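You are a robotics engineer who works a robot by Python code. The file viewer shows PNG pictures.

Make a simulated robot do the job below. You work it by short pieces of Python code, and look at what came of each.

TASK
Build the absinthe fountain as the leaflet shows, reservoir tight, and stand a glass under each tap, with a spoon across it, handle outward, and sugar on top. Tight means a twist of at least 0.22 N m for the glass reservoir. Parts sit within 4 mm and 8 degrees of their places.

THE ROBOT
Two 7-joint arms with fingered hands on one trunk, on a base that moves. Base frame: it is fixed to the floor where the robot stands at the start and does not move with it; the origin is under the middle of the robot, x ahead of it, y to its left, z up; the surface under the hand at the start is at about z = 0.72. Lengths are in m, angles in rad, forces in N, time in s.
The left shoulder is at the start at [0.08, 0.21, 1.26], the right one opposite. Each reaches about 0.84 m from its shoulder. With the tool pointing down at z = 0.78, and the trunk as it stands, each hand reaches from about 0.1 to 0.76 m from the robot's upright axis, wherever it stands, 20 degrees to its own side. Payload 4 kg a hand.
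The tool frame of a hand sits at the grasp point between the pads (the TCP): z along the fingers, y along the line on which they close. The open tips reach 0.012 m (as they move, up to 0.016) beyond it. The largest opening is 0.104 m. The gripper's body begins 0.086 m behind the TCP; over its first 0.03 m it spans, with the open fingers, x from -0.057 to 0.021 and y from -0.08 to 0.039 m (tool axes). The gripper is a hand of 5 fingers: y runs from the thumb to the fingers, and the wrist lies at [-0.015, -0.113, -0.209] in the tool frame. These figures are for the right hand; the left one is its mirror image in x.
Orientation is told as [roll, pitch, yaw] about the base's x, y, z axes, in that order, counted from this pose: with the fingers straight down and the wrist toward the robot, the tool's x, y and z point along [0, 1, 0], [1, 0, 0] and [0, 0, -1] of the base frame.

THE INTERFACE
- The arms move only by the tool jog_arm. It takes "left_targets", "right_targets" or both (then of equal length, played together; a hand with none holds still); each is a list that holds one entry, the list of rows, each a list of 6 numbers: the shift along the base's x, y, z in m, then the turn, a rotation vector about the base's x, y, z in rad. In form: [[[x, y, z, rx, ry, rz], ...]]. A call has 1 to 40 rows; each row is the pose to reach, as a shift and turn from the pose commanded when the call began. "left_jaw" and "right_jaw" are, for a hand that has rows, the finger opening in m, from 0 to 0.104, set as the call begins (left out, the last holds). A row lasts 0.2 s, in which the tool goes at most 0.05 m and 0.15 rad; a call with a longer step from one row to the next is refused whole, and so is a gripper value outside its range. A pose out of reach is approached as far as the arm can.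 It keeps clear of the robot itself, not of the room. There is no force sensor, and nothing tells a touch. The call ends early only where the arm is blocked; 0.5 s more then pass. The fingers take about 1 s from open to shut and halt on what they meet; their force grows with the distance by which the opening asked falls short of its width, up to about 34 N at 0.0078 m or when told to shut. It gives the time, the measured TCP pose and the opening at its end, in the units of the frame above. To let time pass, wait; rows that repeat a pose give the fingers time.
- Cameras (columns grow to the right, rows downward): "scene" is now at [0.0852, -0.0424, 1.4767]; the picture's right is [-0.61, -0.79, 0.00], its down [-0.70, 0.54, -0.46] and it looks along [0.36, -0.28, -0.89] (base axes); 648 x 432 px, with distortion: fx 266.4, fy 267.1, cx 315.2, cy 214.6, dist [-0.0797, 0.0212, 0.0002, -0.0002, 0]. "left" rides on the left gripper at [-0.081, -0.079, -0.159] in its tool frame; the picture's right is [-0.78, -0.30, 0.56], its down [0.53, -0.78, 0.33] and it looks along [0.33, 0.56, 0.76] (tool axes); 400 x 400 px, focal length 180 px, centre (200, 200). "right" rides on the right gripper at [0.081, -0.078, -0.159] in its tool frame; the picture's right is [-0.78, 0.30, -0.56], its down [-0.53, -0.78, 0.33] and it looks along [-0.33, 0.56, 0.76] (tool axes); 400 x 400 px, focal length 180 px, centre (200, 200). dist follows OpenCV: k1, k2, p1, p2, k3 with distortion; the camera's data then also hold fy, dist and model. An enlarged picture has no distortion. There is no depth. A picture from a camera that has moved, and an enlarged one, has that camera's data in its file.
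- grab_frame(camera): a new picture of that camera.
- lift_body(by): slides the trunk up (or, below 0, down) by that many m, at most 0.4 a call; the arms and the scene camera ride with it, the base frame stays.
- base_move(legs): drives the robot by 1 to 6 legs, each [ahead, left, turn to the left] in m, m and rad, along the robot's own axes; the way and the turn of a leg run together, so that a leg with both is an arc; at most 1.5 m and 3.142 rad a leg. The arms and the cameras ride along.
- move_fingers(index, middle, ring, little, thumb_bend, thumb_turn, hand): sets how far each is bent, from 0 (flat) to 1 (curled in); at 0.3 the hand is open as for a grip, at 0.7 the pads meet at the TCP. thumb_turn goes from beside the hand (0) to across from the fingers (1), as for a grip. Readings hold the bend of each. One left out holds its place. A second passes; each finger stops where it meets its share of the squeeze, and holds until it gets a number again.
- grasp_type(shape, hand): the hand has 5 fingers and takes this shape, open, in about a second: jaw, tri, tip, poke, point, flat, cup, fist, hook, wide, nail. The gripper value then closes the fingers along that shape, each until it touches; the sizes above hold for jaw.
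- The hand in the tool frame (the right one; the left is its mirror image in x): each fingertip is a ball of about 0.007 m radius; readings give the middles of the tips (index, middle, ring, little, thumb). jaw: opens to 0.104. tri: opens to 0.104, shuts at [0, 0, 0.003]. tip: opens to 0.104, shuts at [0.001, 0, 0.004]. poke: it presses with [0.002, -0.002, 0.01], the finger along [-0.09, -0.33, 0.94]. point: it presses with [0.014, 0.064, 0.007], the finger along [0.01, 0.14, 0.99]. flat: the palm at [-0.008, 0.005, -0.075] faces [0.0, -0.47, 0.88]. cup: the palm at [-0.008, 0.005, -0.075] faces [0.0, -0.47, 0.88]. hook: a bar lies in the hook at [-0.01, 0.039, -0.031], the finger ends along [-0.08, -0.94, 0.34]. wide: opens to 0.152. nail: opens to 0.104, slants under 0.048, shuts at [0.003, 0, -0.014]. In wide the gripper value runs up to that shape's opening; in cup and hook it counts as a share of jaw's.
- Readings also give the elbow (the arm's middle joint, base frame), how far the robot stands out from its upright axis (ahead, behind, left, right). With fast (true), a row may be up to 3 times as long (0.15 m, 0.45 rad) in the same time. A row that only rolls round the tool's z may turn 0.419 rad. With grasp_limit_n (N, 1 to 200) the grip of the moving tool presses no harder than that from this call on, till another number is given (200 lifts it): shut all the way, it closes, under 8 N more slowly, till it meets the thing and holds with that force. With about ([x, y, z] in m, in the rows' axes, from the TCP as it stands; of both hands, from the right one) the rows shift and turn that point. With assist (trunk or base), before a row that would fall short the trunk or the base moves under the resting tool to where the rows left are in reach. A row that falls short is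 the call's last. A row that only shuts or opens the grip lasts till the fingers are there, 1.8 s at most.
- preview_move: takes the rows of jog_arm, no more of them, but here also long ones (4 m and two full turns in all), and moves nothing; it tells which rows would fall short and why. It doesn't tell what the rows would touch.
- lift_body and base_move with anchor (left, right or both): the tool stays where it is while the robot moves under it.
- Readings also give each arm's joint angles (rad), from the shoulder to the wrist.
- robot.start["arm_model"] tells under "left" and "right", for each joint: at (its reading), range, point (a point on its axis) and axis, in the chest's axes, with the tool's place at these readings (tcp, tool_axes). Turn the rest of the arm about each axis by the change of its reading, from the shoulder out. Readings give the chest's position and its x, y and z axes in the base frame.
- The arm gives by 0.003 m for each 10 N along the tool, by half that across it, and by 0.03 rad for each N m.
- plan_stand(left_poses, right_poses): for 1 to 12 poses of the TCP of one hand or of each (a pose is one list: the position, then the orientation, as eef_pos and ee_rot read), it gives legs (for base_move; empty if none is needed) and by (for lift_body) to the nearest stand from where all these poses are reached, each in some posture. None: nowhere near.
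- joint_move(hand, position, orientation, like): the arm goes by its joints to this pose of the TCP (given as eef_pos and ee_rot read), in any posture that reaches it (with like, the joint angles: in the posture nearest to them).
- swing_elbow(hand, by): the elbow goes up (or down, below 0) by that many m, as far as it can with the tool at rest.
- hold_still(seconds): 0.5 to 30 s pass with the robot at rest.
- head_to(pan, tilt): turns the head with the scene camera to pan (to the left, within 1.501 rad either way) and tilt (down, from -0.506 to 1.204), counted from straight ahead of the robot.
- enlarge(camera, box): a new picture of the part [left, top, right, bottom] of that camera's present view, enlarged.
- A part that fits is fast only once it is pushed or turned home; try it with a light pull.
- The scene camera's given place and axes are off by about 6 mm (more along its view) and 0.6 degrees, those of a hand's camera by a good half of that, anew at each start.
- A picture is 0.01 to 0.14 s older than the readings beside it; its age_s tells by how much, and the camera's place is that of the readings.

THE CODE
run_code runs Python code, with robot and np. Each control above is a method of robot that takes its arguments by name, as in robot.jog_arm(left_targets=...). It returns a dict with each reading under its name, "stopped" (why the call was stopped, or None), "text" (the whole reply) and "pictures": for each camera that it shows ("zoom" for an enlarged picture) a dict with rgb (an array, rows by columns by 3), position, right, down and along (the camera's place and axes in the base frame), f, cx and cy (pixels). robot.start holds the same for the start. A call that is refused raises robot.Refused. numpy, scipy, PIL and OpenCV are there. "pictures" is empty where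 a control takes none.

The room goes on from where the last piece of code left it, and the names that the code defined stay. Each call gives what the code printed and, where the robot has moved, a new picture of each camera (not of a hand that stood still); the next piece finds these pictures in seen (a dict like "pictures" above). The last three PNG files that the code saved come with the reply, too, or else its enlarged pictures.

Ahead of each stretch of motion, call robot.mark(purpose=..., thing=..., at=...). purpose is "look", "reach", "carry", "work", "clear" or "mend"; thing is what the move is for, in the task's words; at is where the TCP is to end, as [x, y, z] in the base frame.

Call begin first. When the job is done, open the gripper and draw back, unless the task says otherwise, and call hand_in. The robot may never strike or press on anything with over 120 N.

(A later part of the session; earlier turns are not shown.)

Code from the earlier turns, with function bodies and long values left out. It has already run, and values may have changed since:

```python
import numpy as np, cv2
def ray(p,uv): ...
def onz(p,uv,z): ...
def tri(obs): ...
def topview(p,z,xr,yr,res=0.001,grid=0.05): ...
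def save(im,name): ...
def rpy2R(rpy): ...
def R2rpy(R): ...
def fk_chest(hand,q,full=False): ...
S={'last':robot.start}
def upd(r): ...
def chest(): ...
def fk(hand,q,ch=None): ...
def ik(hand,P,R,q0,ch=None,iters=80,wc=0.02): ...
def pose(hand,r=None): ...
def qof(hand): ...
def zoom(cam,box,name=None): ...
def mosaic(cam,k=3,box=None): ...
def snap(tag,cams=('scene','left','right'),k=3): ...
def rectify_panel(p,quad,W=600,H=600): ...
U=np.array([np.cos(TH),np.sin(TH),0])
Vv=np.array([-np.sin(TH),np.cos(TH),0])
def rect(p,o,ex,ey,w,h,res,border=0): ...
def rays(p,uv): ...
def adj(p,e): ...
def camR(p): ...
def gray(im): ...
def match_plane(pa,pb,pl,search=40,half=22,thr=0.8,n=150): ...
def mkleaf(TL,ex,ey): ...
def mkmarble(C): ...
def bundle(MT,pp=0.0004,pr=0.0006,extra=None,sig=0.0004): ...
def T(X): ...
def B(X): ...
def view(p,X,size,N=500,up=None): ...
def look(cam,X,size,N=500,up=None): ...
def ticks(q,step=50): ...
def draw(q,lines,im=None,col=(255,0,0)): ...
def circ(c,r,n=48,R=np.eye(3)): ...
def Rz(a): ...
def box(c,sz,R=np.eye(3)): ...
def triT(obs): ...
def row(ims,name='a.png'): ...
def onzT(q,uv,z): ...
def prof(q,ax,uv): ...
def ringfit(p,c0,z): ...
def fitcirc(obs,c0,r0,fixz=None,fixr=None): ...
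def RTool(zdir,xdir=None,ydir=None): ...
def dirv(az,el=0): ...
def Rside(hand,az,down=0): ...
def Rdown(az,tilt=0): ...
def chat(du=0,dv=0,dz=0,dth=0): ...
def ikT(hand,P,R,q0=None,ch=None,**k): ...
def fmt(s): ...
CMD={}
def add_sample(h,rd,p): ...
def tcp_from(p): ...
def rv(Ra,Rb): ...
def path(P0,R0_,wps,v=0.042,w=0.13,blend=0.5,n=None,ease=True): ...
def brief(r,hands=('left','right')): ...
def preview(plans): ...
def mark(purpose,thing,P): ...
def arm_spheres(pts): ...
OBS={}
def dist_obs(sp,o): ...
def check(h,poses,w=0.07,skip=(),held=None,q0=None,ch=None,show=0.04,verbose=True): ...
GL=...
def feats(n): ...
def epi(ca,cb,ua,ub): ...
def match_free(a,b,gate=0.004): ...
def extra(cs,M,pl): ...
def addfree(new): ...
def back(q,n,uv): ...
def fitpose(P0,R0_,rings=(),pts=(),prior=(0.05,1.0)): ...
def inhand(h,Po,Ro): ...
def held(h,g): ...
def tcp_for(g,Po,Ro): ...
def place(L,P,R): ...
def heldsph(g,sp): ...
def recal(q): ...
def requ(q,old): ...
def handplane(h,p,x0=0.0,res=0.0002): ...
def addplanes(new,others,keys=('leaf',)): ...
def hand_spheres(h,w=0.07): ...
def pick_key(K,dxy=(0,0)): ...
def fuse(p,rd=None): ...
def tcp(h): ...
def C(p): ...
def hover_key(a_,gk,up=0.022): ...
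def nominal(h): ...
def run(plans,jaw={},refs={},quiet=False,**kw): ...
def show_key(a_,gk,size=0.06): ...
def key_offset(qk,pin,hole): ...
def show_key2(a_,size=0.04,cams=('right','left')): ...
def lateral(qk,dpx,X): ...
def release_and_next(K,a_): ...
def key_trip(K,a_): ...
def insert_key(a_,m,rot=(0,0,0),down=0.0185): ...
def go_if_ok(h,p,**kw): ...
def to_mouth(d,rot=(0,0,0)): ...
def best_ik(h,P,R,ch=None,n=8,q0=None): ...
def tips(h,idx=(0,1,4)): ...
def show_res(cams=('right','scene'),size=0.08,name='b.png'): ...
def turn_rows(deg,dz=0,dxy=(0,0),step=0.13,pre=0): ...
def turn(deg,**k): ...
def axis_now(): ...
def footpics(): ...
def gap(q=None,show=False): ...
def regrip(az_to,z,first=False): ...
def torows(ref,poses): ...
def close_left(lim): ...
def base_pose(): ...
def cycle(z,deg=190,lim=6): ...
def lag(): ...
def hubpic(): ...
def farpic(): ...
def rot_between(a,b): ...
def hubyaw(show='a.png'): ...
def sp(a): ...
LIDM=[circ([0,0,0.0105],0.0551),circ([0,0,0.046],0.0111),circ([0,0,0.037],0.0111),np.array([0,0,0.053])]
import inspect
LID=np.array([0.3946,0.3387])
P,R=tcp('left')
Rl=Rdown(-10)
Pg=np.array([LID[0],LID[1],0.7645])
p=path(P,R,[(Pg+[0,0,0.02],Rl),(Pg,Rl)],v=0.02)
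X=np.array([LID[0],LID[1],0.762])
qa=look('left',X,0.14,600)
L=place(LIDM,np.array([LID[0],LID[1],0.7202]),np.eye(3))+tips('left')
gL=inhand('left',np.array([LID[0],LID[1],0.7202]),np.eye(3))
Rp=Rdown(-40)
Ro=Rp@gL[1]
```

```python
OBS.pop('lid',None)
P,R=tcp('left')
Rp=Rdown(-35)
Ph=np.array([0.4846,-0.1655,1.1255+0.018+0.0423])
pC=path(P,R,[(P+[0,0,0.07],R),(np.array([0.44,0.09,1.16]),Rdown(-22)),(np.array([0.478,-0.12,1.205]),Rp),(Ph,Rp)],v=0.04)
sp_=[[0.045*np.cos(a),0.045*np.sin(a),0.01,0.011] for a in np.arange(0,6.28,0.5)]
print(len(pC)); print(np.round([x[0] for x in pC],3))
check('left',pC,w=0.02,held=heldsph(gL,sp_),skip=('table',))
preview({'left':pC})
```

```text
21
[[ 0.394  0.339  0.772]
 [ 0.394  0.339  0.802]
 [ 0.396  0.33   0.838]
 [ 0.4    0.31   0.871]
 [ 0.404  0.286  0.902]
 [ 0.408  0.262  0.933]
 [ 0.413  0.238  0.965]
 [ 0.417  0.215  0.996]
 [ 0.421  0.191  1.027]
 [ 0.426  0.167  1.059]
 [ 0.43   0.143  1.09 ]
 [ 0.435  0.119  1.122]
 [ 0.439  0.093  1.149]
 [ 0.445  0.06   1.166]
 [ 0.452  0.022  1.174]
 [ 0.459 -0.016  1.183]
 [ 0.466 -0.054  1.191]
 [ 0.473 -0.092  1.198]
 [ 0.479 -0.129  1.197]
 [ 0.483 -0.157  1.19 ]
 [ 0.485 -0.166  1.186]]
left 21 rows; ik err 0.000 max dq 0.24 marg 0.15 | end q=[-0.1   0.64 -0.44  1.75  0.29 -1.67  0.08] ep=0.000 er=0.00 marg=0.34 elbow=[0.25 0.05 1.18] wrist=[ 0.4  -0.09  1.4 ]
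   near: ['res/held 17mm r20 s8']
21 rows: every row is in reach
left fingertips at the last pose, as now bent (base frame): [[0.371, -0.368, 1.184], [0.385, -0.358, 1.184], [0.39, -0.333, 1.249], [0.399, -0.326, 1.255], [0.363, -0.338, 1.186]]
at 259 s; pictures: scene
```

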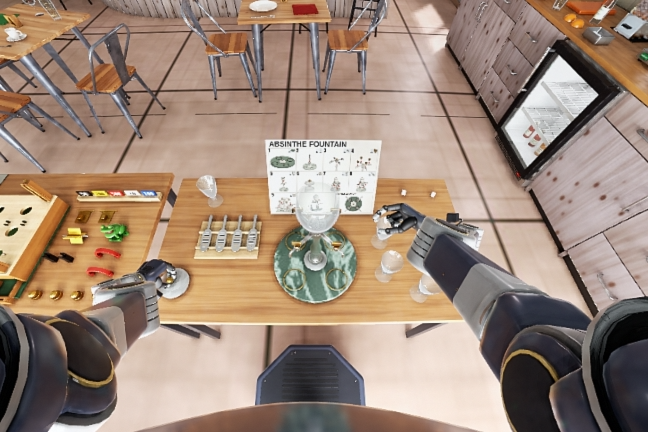

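```python
snap('s7',cams=('left',),k=3)
mark('carry','lid',np.array([0.4846,-0.1655,1.158]))
r=run({'left':pC[:3]})
Po,Ro=held('left',gL)
qa=look('left',Po+[0,0,0.03],0.14,600); qb=look('scene',Po+[0,0,0.03],0.14,600)
L=place(LIDM,Po,Ro)
row([draw(qa,L),draw(qb,L)],'a.png')
print(np.array(S['last']['left_fingertips']))
```

```text
t 259.8 left [0.3967 0.33   0.8392] w 0.0158 err mm [0.7 0.5 1.3] deg [ 0. -0.  0.] q [ 0.42  0.47  1.09  0.86  0.26 -1.14 -1.74]
[[-0.0093  0.0145  0.0044]
 [ 0.0081  0.0119  0.0041]
 [ 0.0251 -0.0048 -0.0666]
 [ 0.0364 -0.0048 -0.0712]
 [-0.001  -0.0157  0.0015]]
at 260 s; pictures: scene, left, a.png
```

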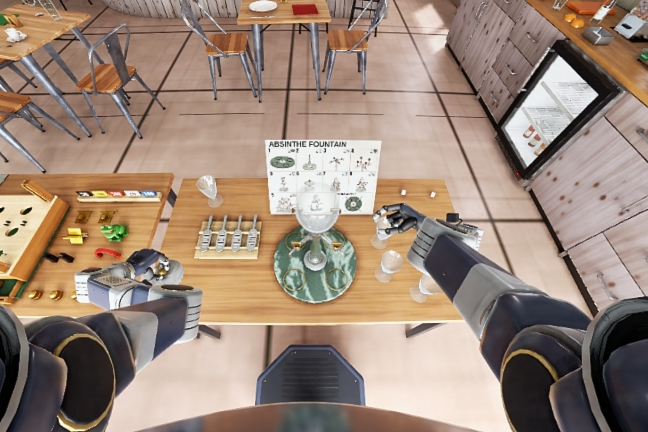

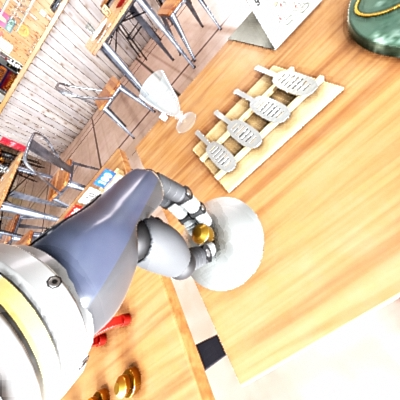

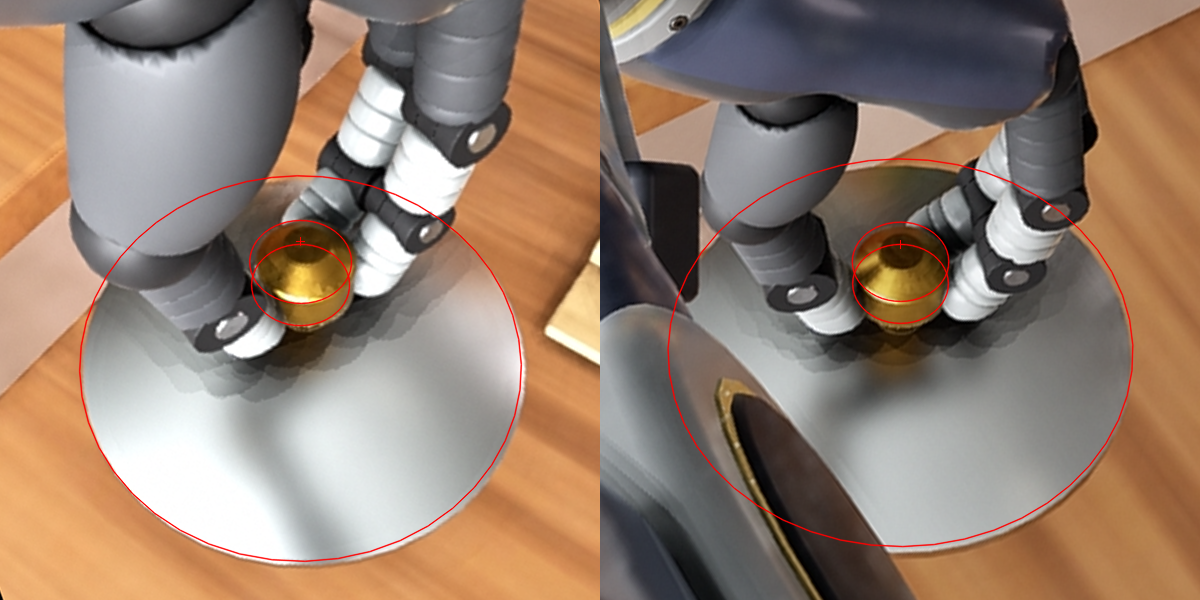

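```python
r=run({'left':pC[3:]})
Po,Ro=held('left',gL); print(Po)
X=np.array([0.4846,-0.1655,1.14])
qa=look('left',X,0.17,600); qb=look('scene',X,0.17,600); qc=look('right',X,0.17,600)
L=place(LIDM,Po,Ro)+[circ(np.array([0.4846,-0.1655,1.1255]),0.0505)]
row([draw(qa,L),draw(qb,L),draw(qc,L)],'a.png')
row([qa['rgb'],qb['rgb'],qc['rgb']],'b.png')
```

```text
t 264.6 left [ 0.4835 -0.1644  1.187 ] w 0.0157 err mm [-1.1  1.1  1.2] deg [-0.1  0.1 -0.1] q [-0.83  0.65  0.52  1.77 -0.12 -1.72 -0.37]
[ 0.4836 -0.1651  1.1447]
at 265 s; pictures: scene, left, a.png, b.png
```

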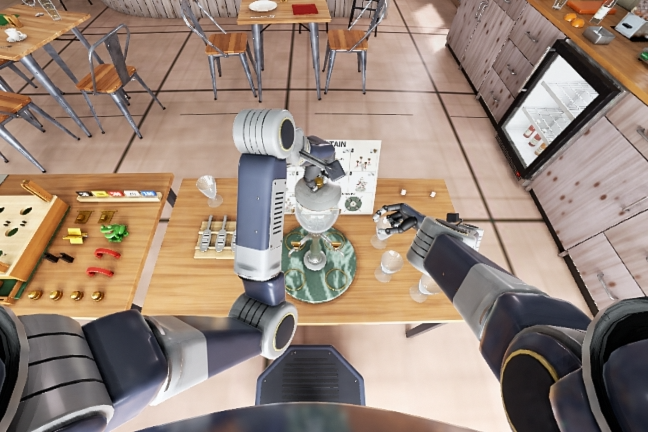

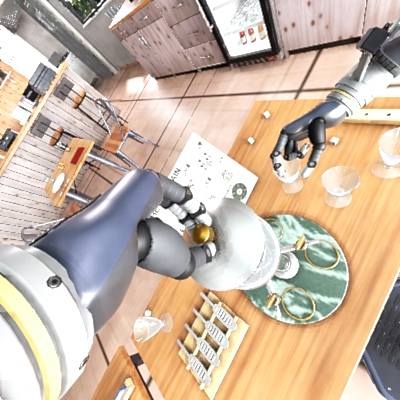

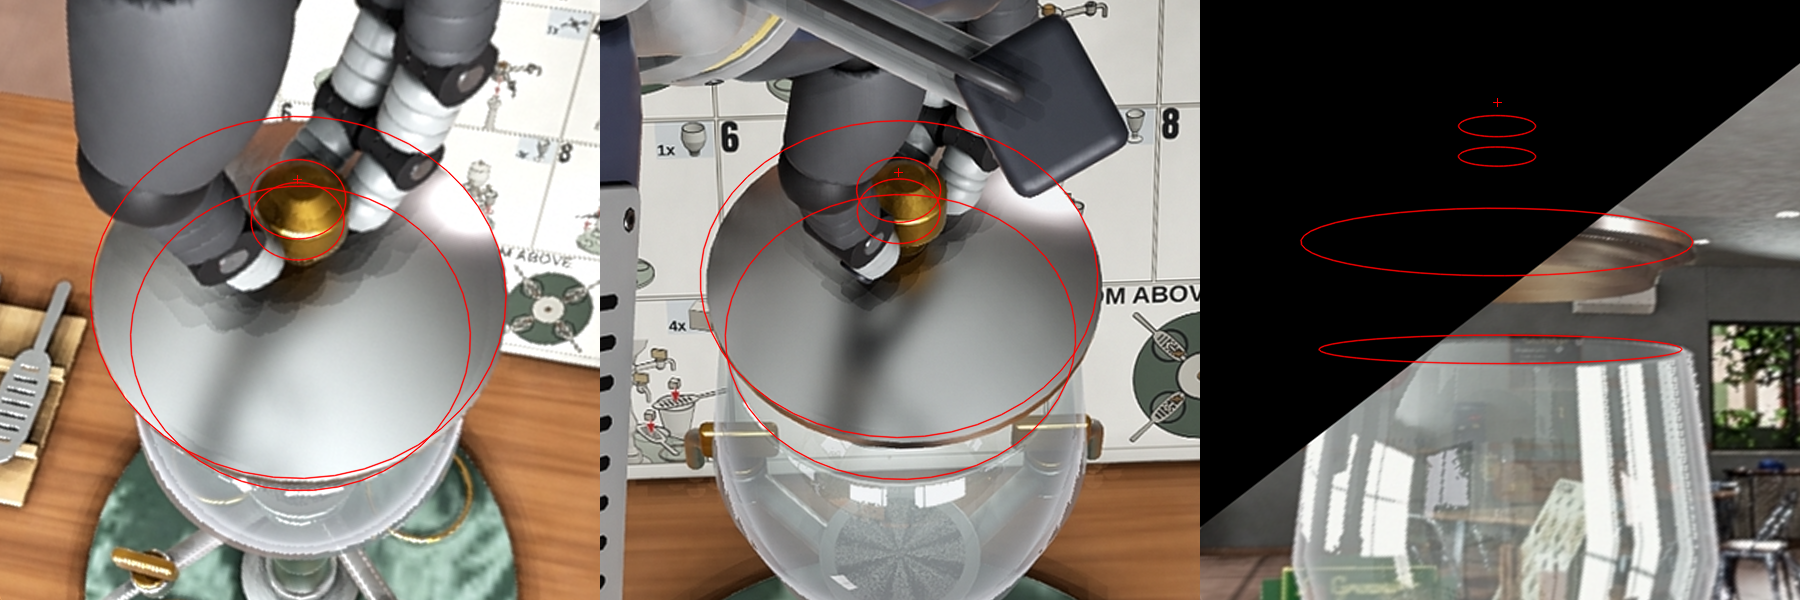

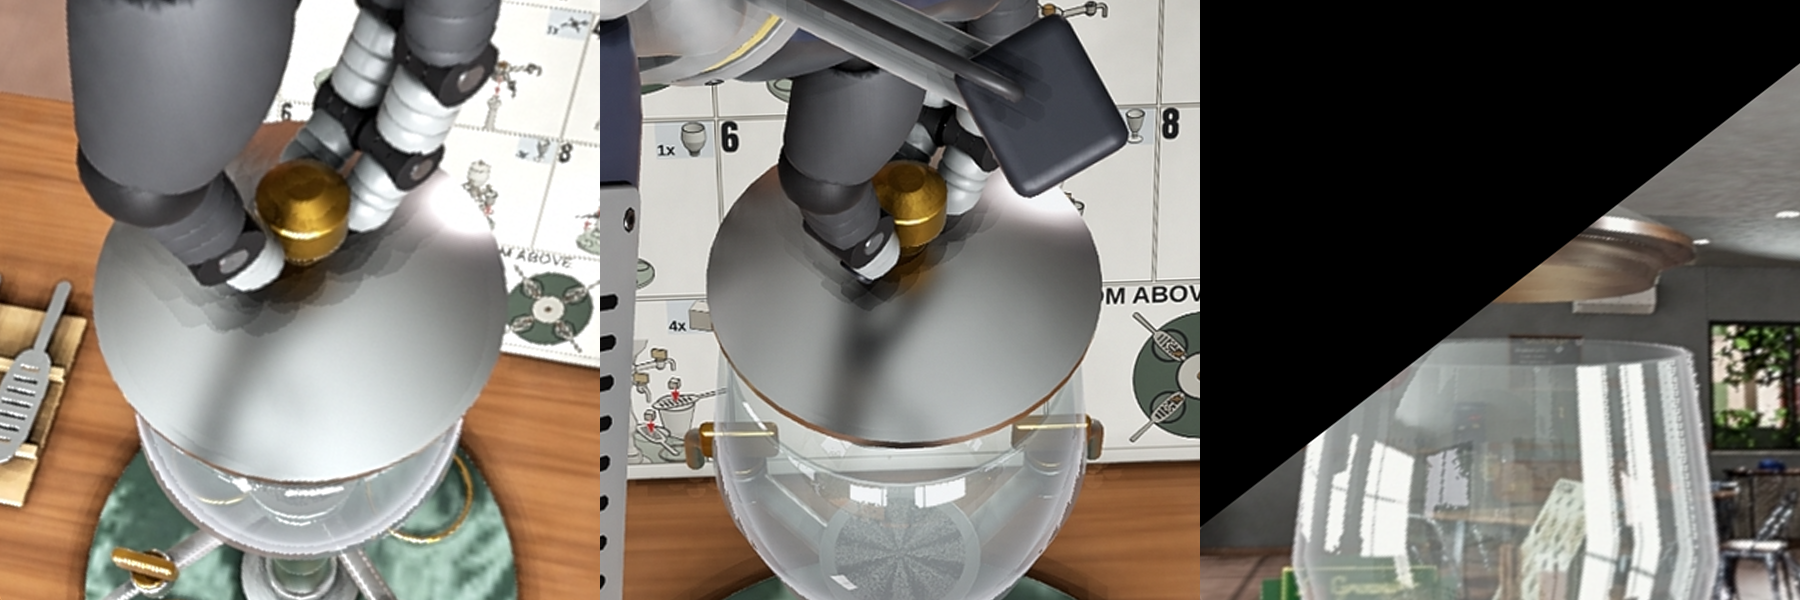

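```python
Pc,Rc=CMD['left']
p=[(Pc+np.array([0.0012,0,-0.008]),Rc),(Pc+np.array([0.0012,0,-0.017]),Rc),(Pc+np.array([0.0012,0,-0.023]),Rc),(Pc+np.array([0.0012,0,-0.026]),Rc)]
r=run({'left':p},refs={'left':CMD['left']})
X=np.array([0.4846,-0.1655,1.125])
qb=look('scene',X,0.15,600); qc=look('right',X+[0.02,0,0],0.1,600); qa=look('left',X,0.15,600)
row([qa['rgb'],qb['rgb'],qc['rgb']],'b.png')
```

```text
t 265.8 left [ 0.4854 -0.1653  1.1613] w 0.0157 err mm [-0.4  0.2  1.5] deg [-0.1  0.2 -0.1] q [-0.86  0.6   0.56  1.75 -0.11 -1.64 -0.37]
at 266 s; pictures: scene, left, b.png
```

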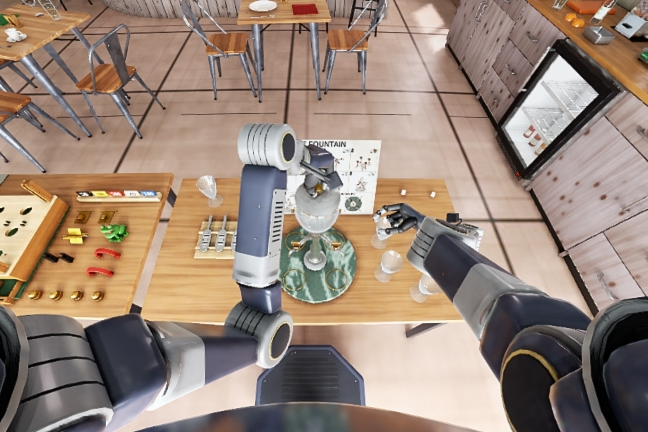

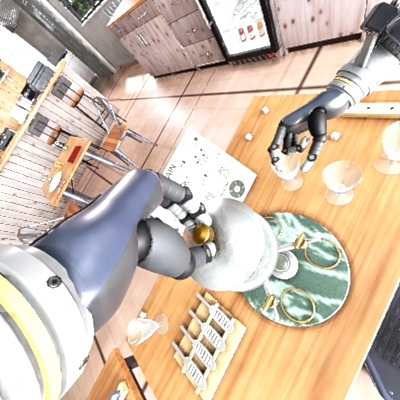

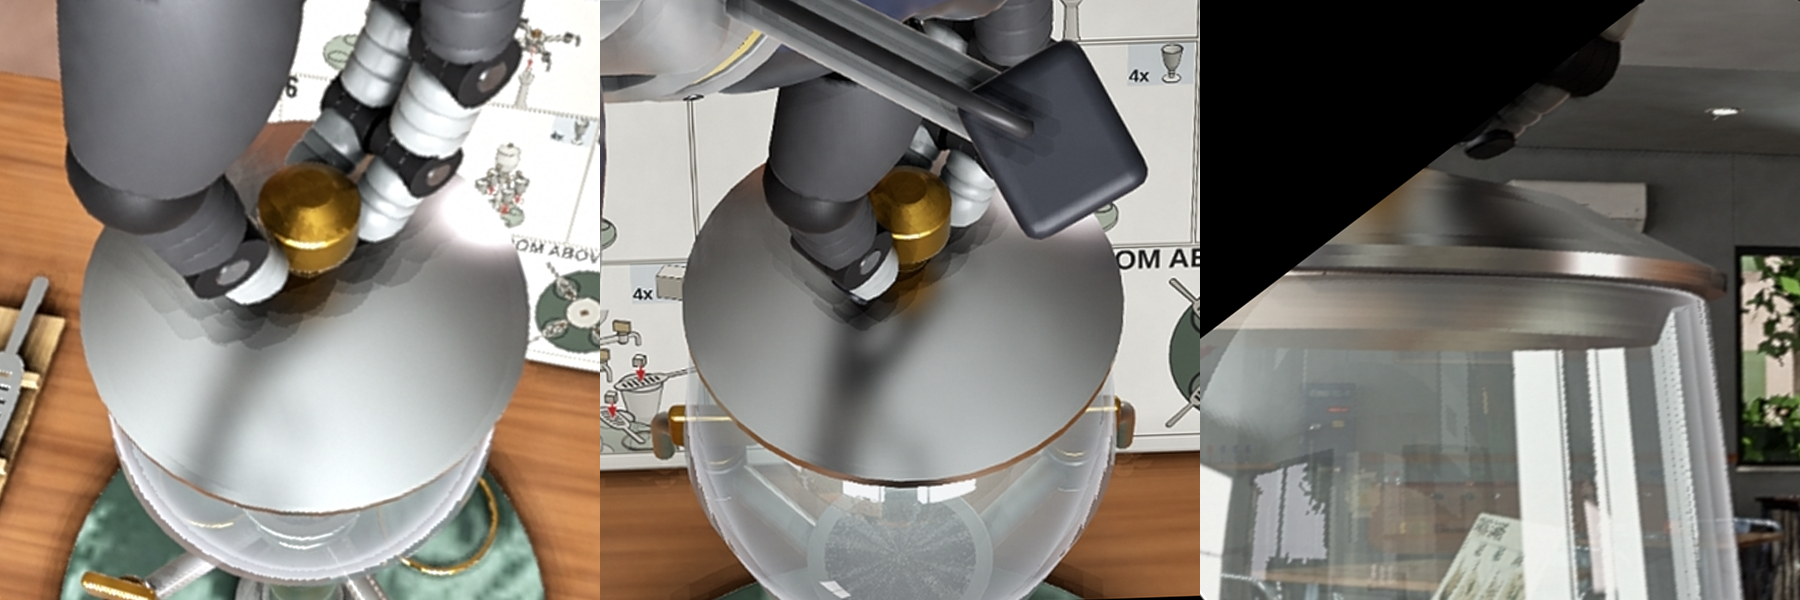

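```python
Pc,Rc=CMD['left']
r=run({'left':[(Pc+np.array([-0.0003,0,-0.0022]),Rc)]},refs={'left':CMD['left']})
qc0=look('right',X+[0.02,0,0],0.1,600)
mark('clear','lid',CMD['left'][0]+[0,0,0.04])
r=run({'left':[CMD['left']]},jaw={'left':0.05},refs={'left':CMD['left']})
qb=look('scene',X,0.15,600); qc=look('right',X+[0.02,0,0],0.1,600)
row([qc0['rgb'],qc['rgb'],qb['rgb']],'b.png')
```

```text
t 266.3 left [ 0.4849 -0.1632  1.1585] w 0.0157 err mm [-0.6  2.3  0.9] deg [-0.1  0.  -0.1] q [-0.86  0.59  0.56  1.75 -0.1  -1.63 -0.37]
t 268.0 left [ 0.4846 -0.1634  1.1582] w 0.0498 err mm [-0.9  2.1  0.6] deg [-0.1  0.  -0.1] q [-0.86  0.59  0.56  1.75 -0.1  -1.63 -0.37]
at 268 s; pictures: scene, left, b.png
```

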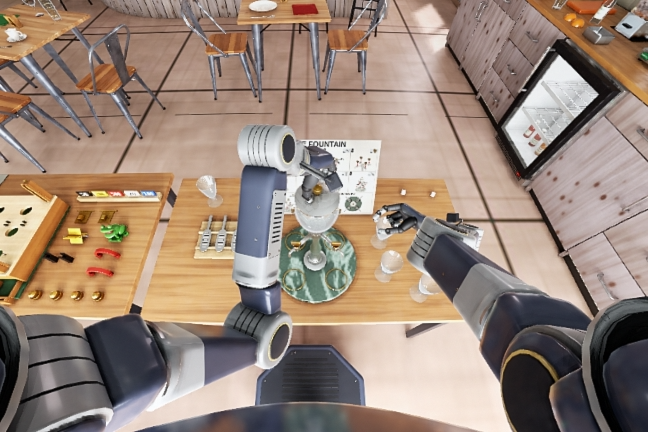

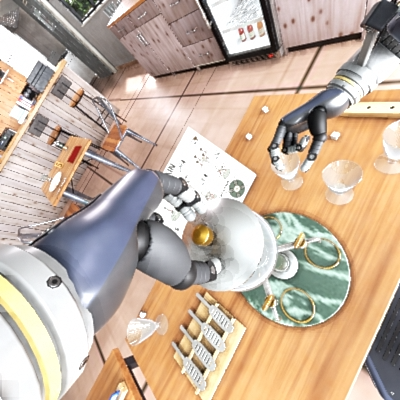

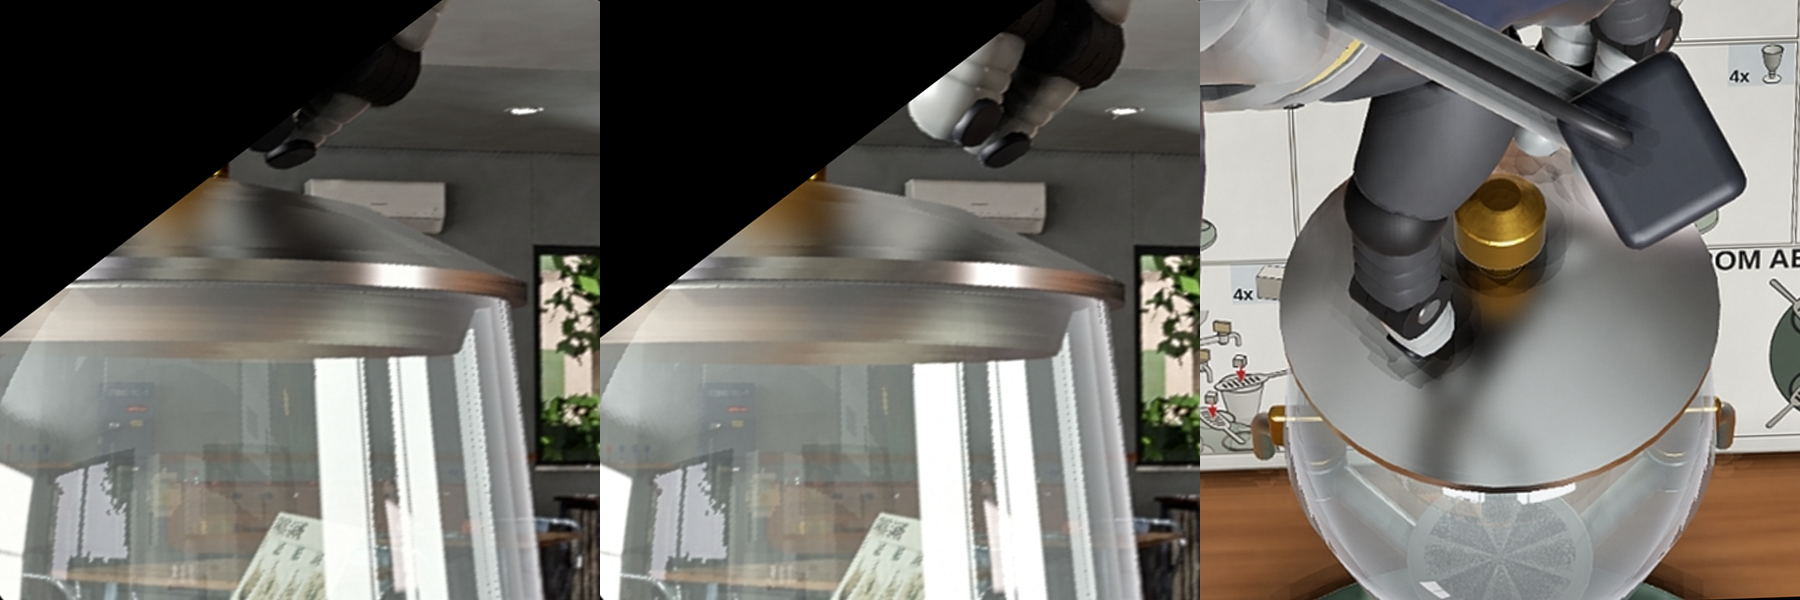

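```python
snap('s8',cams=('scene','left','right'),k=3)
print(GL)
def glassM():
    return [circ(np.array([0,0,0.127]),0.0367),circ(np.array([0,0,0.001]),0.032),circ(np.array([0,0,0.067]),0.025)]
GM=glassM()
for i,(k,g) in enumerate(GL.items() if isinstance(GL,dict) else enumerate(GL)):
    print(k,g)
```

```text
{'g1': array([ 0.434, -0.415]), 'g2': array([ 0.5665, -0.417 ]), 'g3': array([ 0.3623, -0.5338]), 'g4': array([0.7524, 0.2559])}
g1 [ 0.434 -0.415]
g2 [ 0.5665 -0.417 ]
g3 [ 0.3623 -0.5338]
g4 [0.7524 0.2559]
at 268 s; pictures: 1437_zoom.png, 1438_zoom.png, 1439_zoom.png
```

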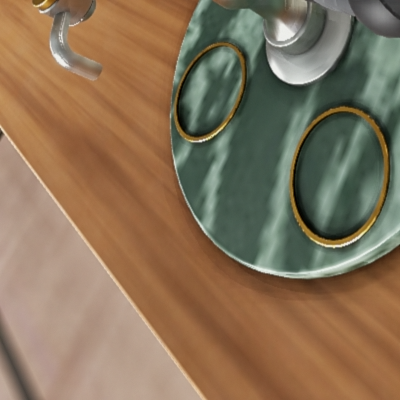

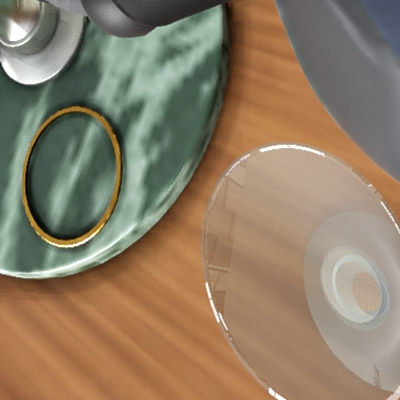

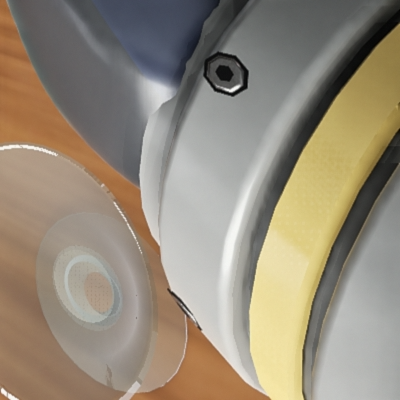

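```python
GQ={}
ims1=[];ims2=[]
for k,g in GL.items():
    X=np.array([g[0],g[1],0.785])
    a=look('scene',X,0.17,450); b=look('left',X,0.17,450); GQ[k]=(a,b)
    L=place(GM,np.array([g[0],g[1],0.7195]),np.eye(3))
    ims1.append(draw(a,L)); ims2.append(draw(b,L))
row(ims1,'a.png'); row(ims2,'b.png')
```

```text
at 268 s; pictures: a.png, b.png
```

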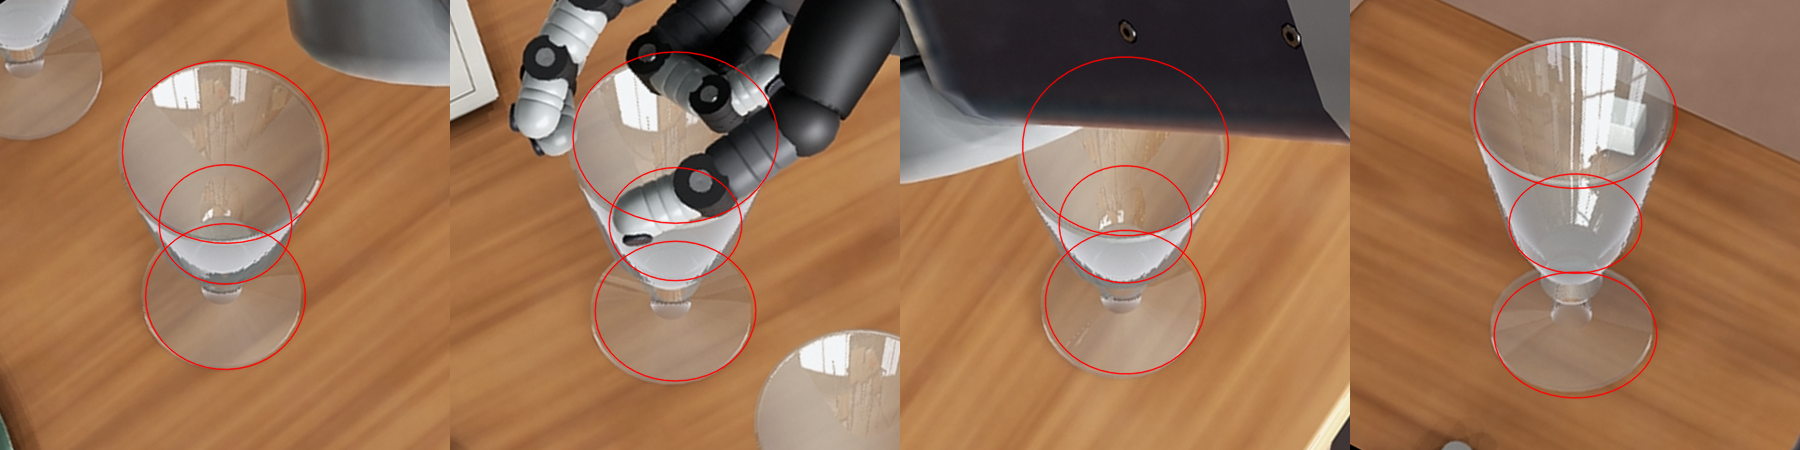

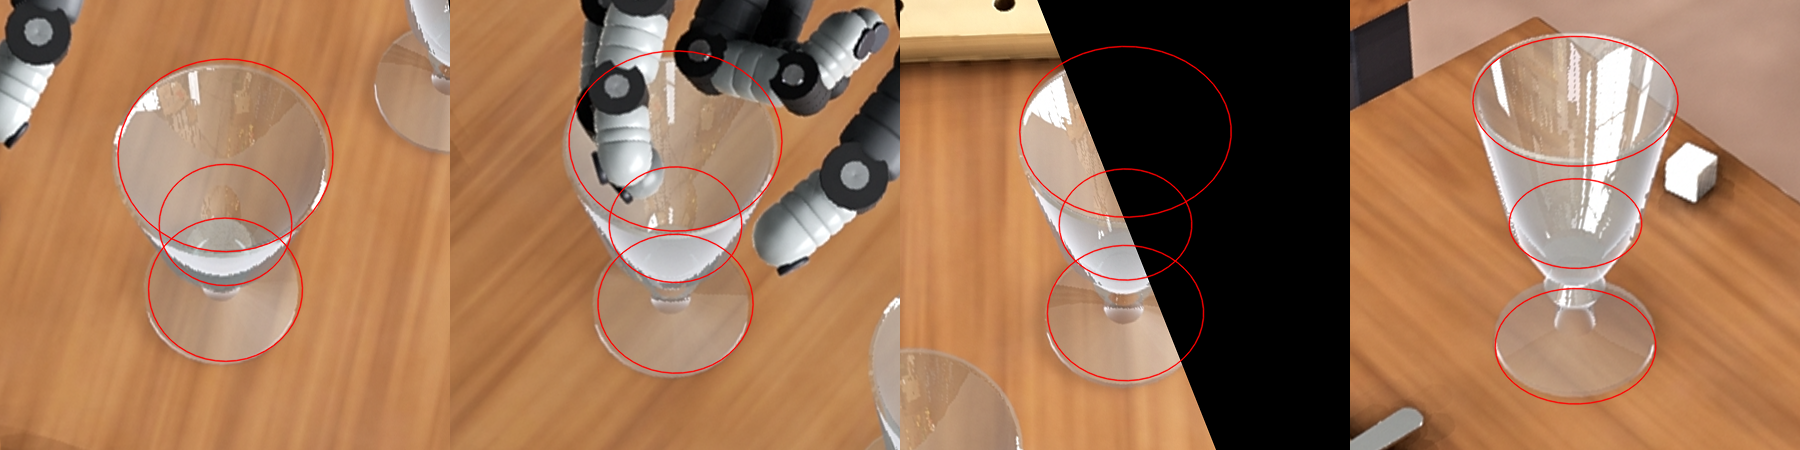

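```python
GL['g1']=GL['g1']+[0.0010,0.0016]; GL['g2']=GL['g2']+[0.0008,0.002]; GL['g3']=GL['g3']+[0.0005,0.001]; GL['g4']=GL['g4']+[0.002,0.0025]
def top(n,c,w,h,z,res=0.0003):
    p=C(n) if isinstance(n,str) else n
    return rect(p,B([c[0]+h/2,c[1]+w/2,z]),-Vv,-U,w,h,res)
ims=[top(n,(0.585,0.16),0.28,0.22,0.745,0.00035) for n in ('s7_left','s8_left')]
row(ims,'a.png')
ims=[top(n,(0.585,0.16),0.28,0.22,0.745,0.00035) for n in ('s6_left','s6_scene')]
row(ims,'b.png')
row([view(C('s7_left'),np.array([0.585,0.16,0.74]),0.3,1000)['rgb']],'c.png')
```

```text
at 268 s; pictures: a.png, b.png, c.png
```

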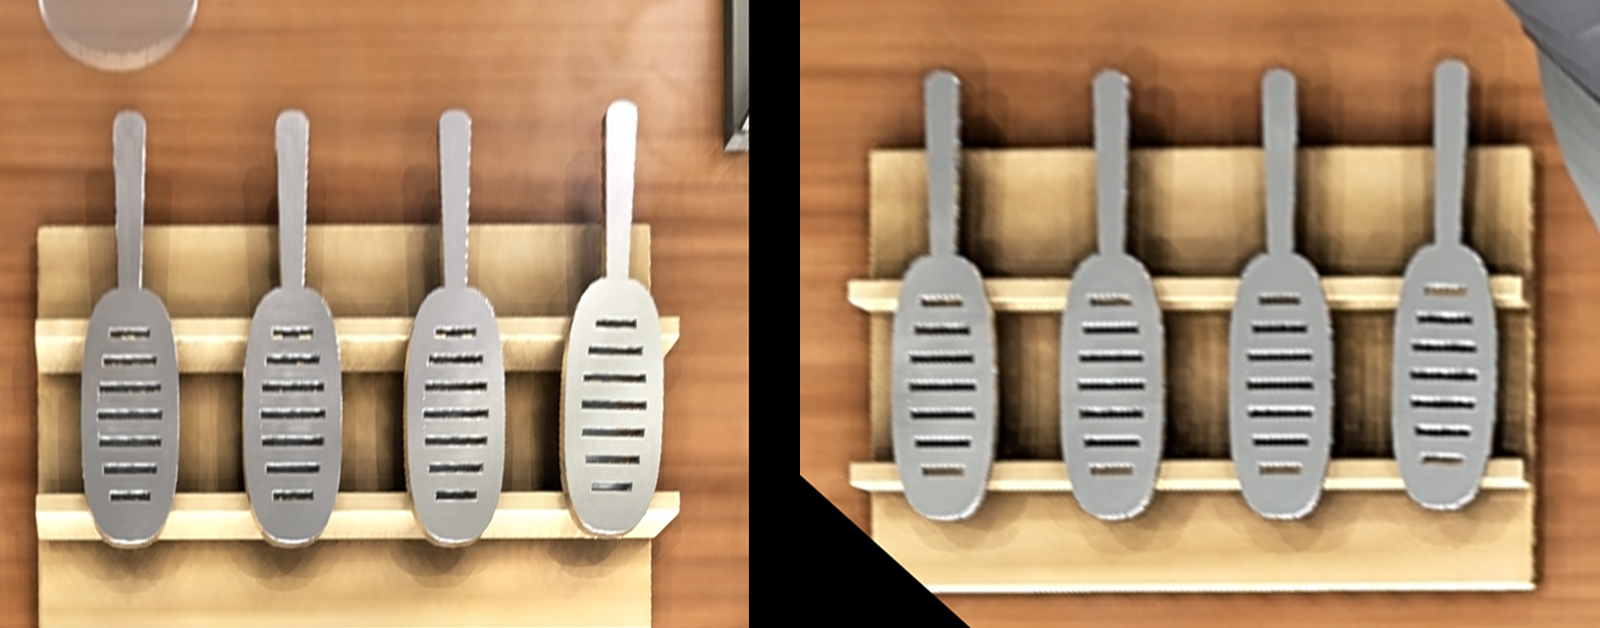

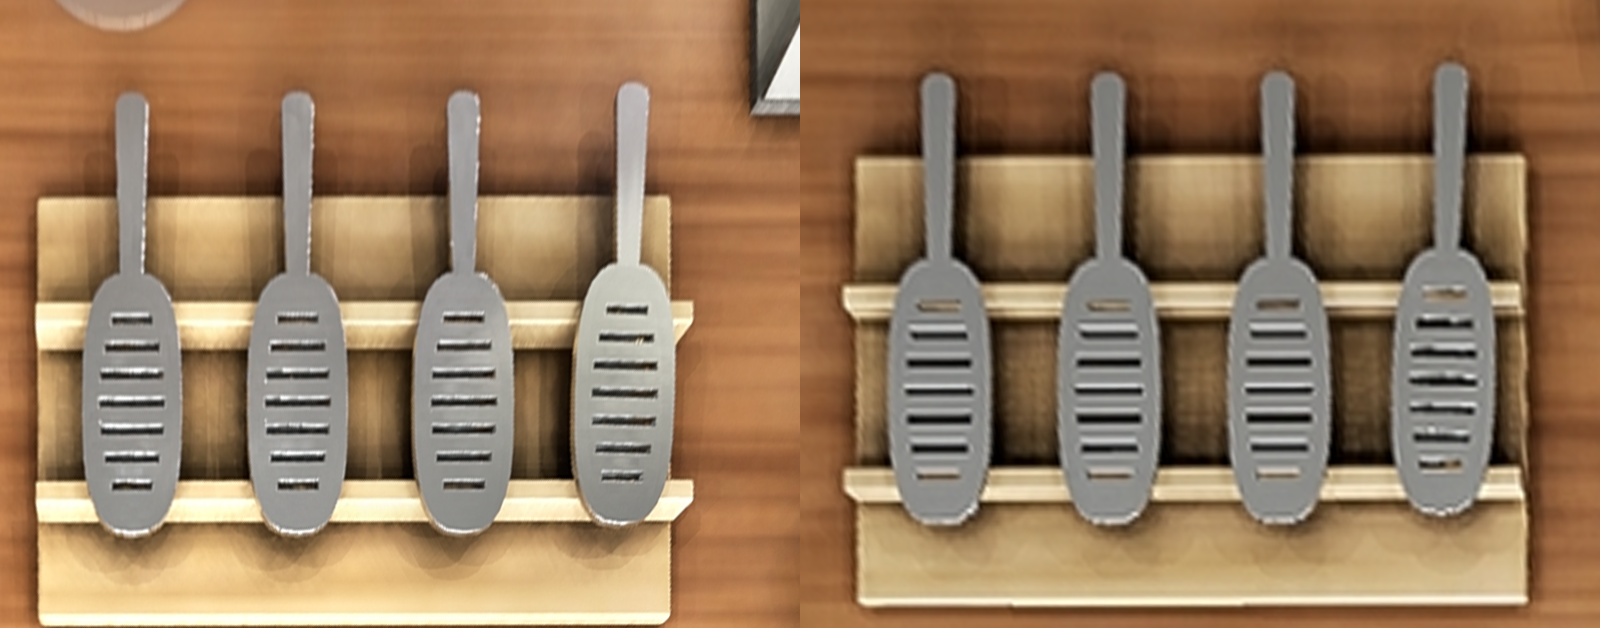

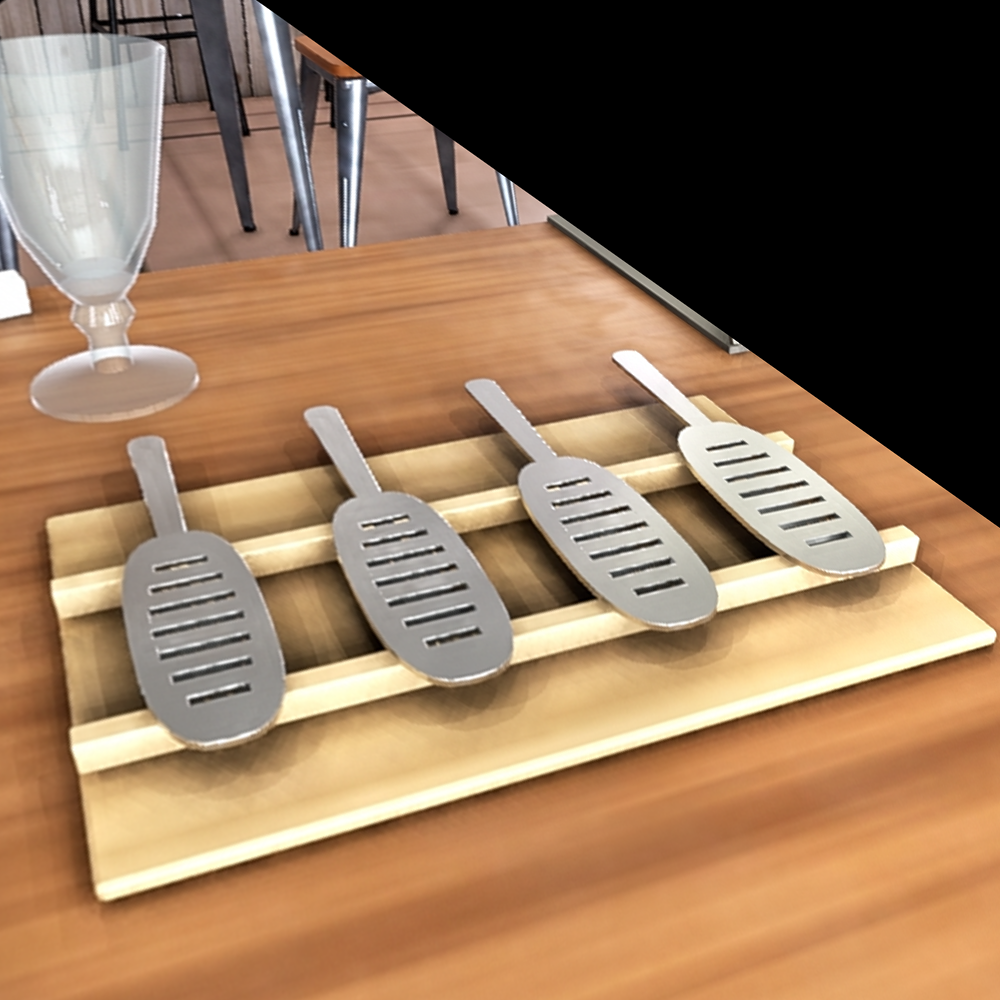

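```python
def tri_top(obs,c,w,h,z,res):
    A=np.zeros((3,3));b=np.zeros(3);Ls=[]
    for n,(x,y) in obs:
        o=T((C(n) if isinstance(n,str) else n)['position']); P=np.array([c[0]+h/2-y*res,c[1]+w/2-x*res,z]); d=(P-o)/np.linalg.norm(P-o)
        M=np.eye(3)-np.outer(d,d); A+=M; b+=M@o; Ls.append((o,M))
    X=np.linalg.solve(A,b); return X,np.array([np.linalg.norm(M@(X-o))*1e3 for o,M in Ls])
nm=('s7_left','s8_left','s6_left','s6_scene')
pts={'s1c':[(129,414),(140,387),(131,401),(140,390)],'s2c':[(293,414),(311,386),(297,401),(309,390)],'s3c':[(456,414),(480,385),(463,401),(478,390)],'s4c':[(613,405),(644,375),(624,393),(643,380)],
     's1h':[(129,112),(141,70),(132,93),(137,72)],'s2h':[(292,111),(311,70),(297,92),(307,72)],'s3h':[(455,110),(480,69),(462,91),(476,71)],'s4h':[(621,100),(651,60),(632,82),(650,62)]}
for k,v in pts.items(): print(k,*tri_top(list(zip(nm,v)),(0.585,0.16),0.28,0.22,0.745,0.00035))
```

```text
s1c [0.5612 0.2543 0.7385] [1.2787 1.3284 0.5507 0.6382]
s2c [0.5615 0.1945 0.7382] [1.2129 1.0352 0.5073 0.3376]
s3c [0.5617 0.1348 0.7381] [1.2194 1.0859 0.6113 0.2296]
s4c [0.5653 0.0768 0.7378] [1.1105 1.1869 0.9102 0.3367]
s1h [0.6734 0.2544 0.7378] [1.6134 1.3524 1.1412 0.9273]
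s2h [0.6735 0.1947 0.7378] [1.4739 1.0566 0.8459 0.7769]
s3h [0.6739 0.135  0.7378] [1.4815 0.9312 0.6905 0.8127]
s4h [0.6769 0.0741 0.738 ] [1.3222 1.152  0.8842 0.6298]
at 268 s; pictures: none, as the robot has not moved
```

```python
SP={'s1':(np.array([0.5615,0.2545,0.738]),0.0),'s2':(np.array([0.5617,0.1946,0.738]),0.1),'s3':(np.array([0.5619,0.1348,0.738]),0.1),'s4':(np.array([0.5652,0.0768,0.738]),-1.4)}
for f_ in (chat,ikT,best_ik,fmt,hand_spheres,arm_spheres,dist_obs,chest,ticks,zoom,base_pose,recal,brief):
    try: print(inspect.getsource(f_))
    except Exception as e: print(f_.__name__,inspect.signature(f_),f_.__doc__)
SG={'c1':(0.51,-0.595),'c2':(0.80,-0.555),'c3':(0.79,-0.685),'c4':(0.84,0.27)}
ims=[]
for n in ('s8_left','s8_scene','s1_scene','s4_right'):
    ims.append(np.vstack([top(n,c,0.08,0.08,0.7355,0.0003) for c in SG.values()]))
row(ims,'a.png')
```

```text
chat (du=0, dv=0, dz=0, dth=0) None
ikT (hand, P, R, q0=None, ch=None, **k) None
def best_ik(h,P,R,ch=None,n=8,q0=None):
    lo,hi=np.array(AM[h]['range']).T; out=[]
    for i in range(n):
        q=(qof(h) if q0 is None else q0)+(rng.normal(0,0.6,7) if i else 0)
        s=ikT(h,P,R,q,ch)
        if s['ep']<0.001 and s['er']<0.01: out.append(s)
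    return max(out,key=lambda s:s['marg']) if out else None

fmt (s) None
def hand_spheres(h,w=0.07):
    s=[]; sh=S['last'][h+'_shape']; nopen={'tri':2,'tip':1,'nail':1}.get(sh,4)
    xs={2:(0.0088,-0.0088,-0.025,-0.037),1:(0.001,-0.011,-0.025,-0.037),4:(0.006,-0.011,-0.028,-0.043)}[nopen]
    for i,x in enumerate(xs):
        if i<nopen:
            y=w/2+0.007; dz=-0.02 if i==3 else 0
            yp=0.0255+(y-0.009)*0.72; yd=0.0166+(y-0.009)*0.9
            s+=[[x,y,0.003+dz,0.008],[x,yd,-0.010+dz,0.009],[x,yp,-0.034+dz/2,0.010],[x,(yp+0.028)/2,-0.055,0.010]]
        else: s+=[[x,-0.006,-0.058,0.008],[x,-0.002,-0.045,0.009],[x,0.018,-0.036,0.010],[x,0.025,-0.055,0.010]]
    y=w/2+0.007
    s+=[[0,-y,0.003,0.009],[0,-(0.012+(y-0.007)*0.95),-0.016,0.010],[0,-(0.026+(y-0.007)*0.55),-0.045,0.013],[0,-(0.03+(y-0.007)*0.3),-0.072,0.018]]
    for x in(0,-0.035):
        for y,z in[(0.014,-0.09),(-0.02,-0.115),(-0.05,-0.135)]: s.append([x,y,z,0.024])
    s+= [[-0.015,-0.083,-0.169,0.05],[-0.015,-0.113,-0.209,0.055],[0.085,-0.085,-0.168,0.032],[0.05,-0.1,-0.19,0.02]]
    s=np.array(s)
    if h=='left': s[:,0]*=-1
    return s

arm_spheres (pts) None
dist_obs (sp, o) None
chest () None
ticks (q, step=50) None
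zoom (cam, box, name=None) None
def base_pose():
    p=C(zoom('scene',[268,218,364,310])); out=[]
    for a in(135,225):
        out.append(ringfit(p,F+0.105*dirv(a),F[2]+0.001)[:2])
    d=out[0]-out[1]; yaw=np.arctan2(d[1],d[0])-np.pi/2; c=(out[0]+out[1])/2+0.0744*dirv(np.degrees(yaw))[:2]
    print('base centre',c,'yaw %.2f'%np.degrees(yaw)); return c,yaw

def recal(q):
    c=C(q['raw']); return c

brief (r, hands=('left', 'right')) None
at 268 s; pictures: a.png
```

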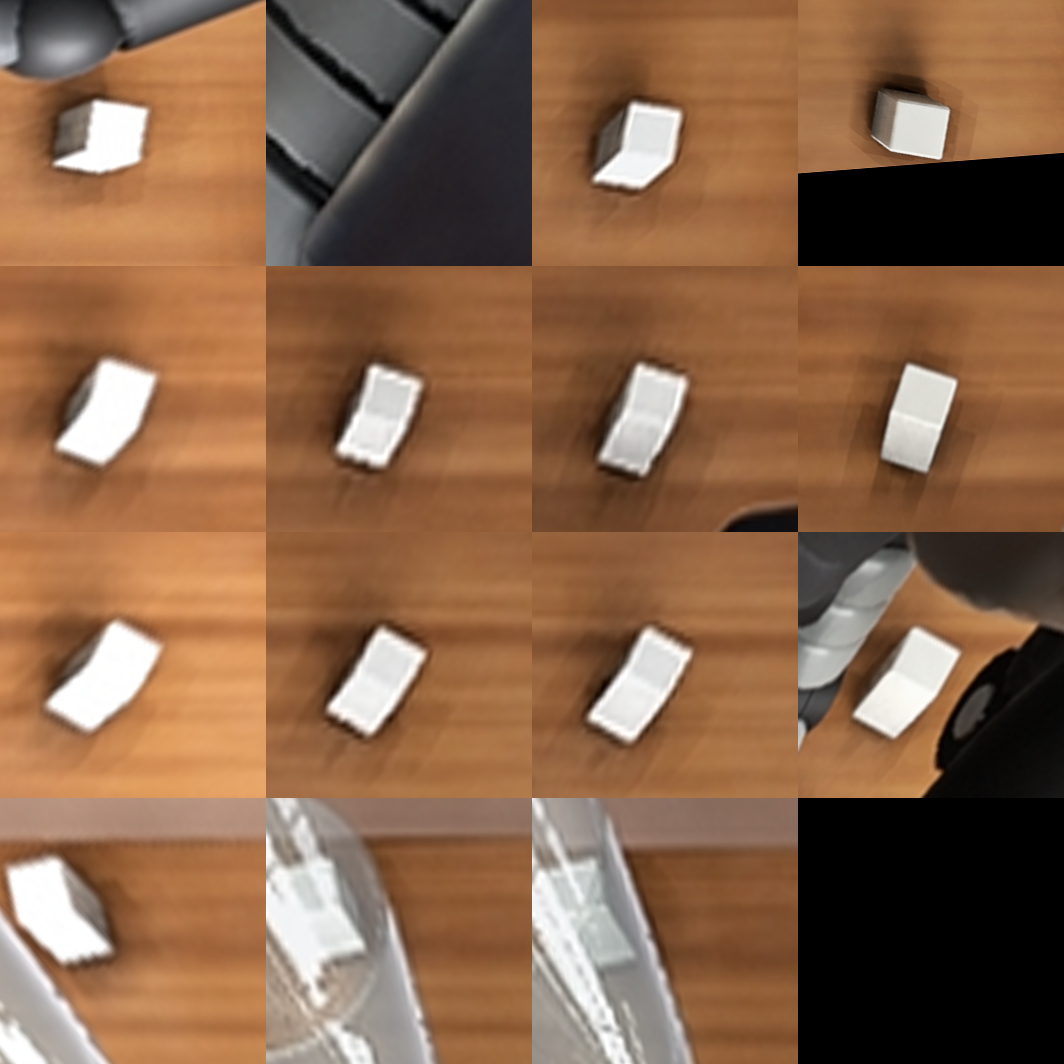

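```python
SG={'c1':(np.array([0.5112,-0.591,0.7275]),-7),'c2':(np.array([0.801,-0.5528,0.7275]),-17),'c3':(np.array([0.7909,-0.683,0.7275]),-29),'c4':(np.array([0.8536,0.2988,0.7275]),11)}
o=OBS['leaflet']; c,sz,Rl_=o[1],o[2],o[3]
for n in ('s1_scene','s0_scene','s4_right','s4_scene'):
    p=C(n)
    im=rect(p,B(c-Rl_[:,0]*0.21-Rl_[:,1]*0.15),B(Rl_[:,0]),B(Rl_[:,1]),0.42,0.30,0.0003)
    globals()['lf_'+n]=im
row([lf_s1_scene[330:]],'a.png'); row([lf_s4_right[330:]],'b.png');  row([lf_s0_scene[330:]],'c.png')
```

```text
at 268 s; pictures: a.png, b.png, c.png
```

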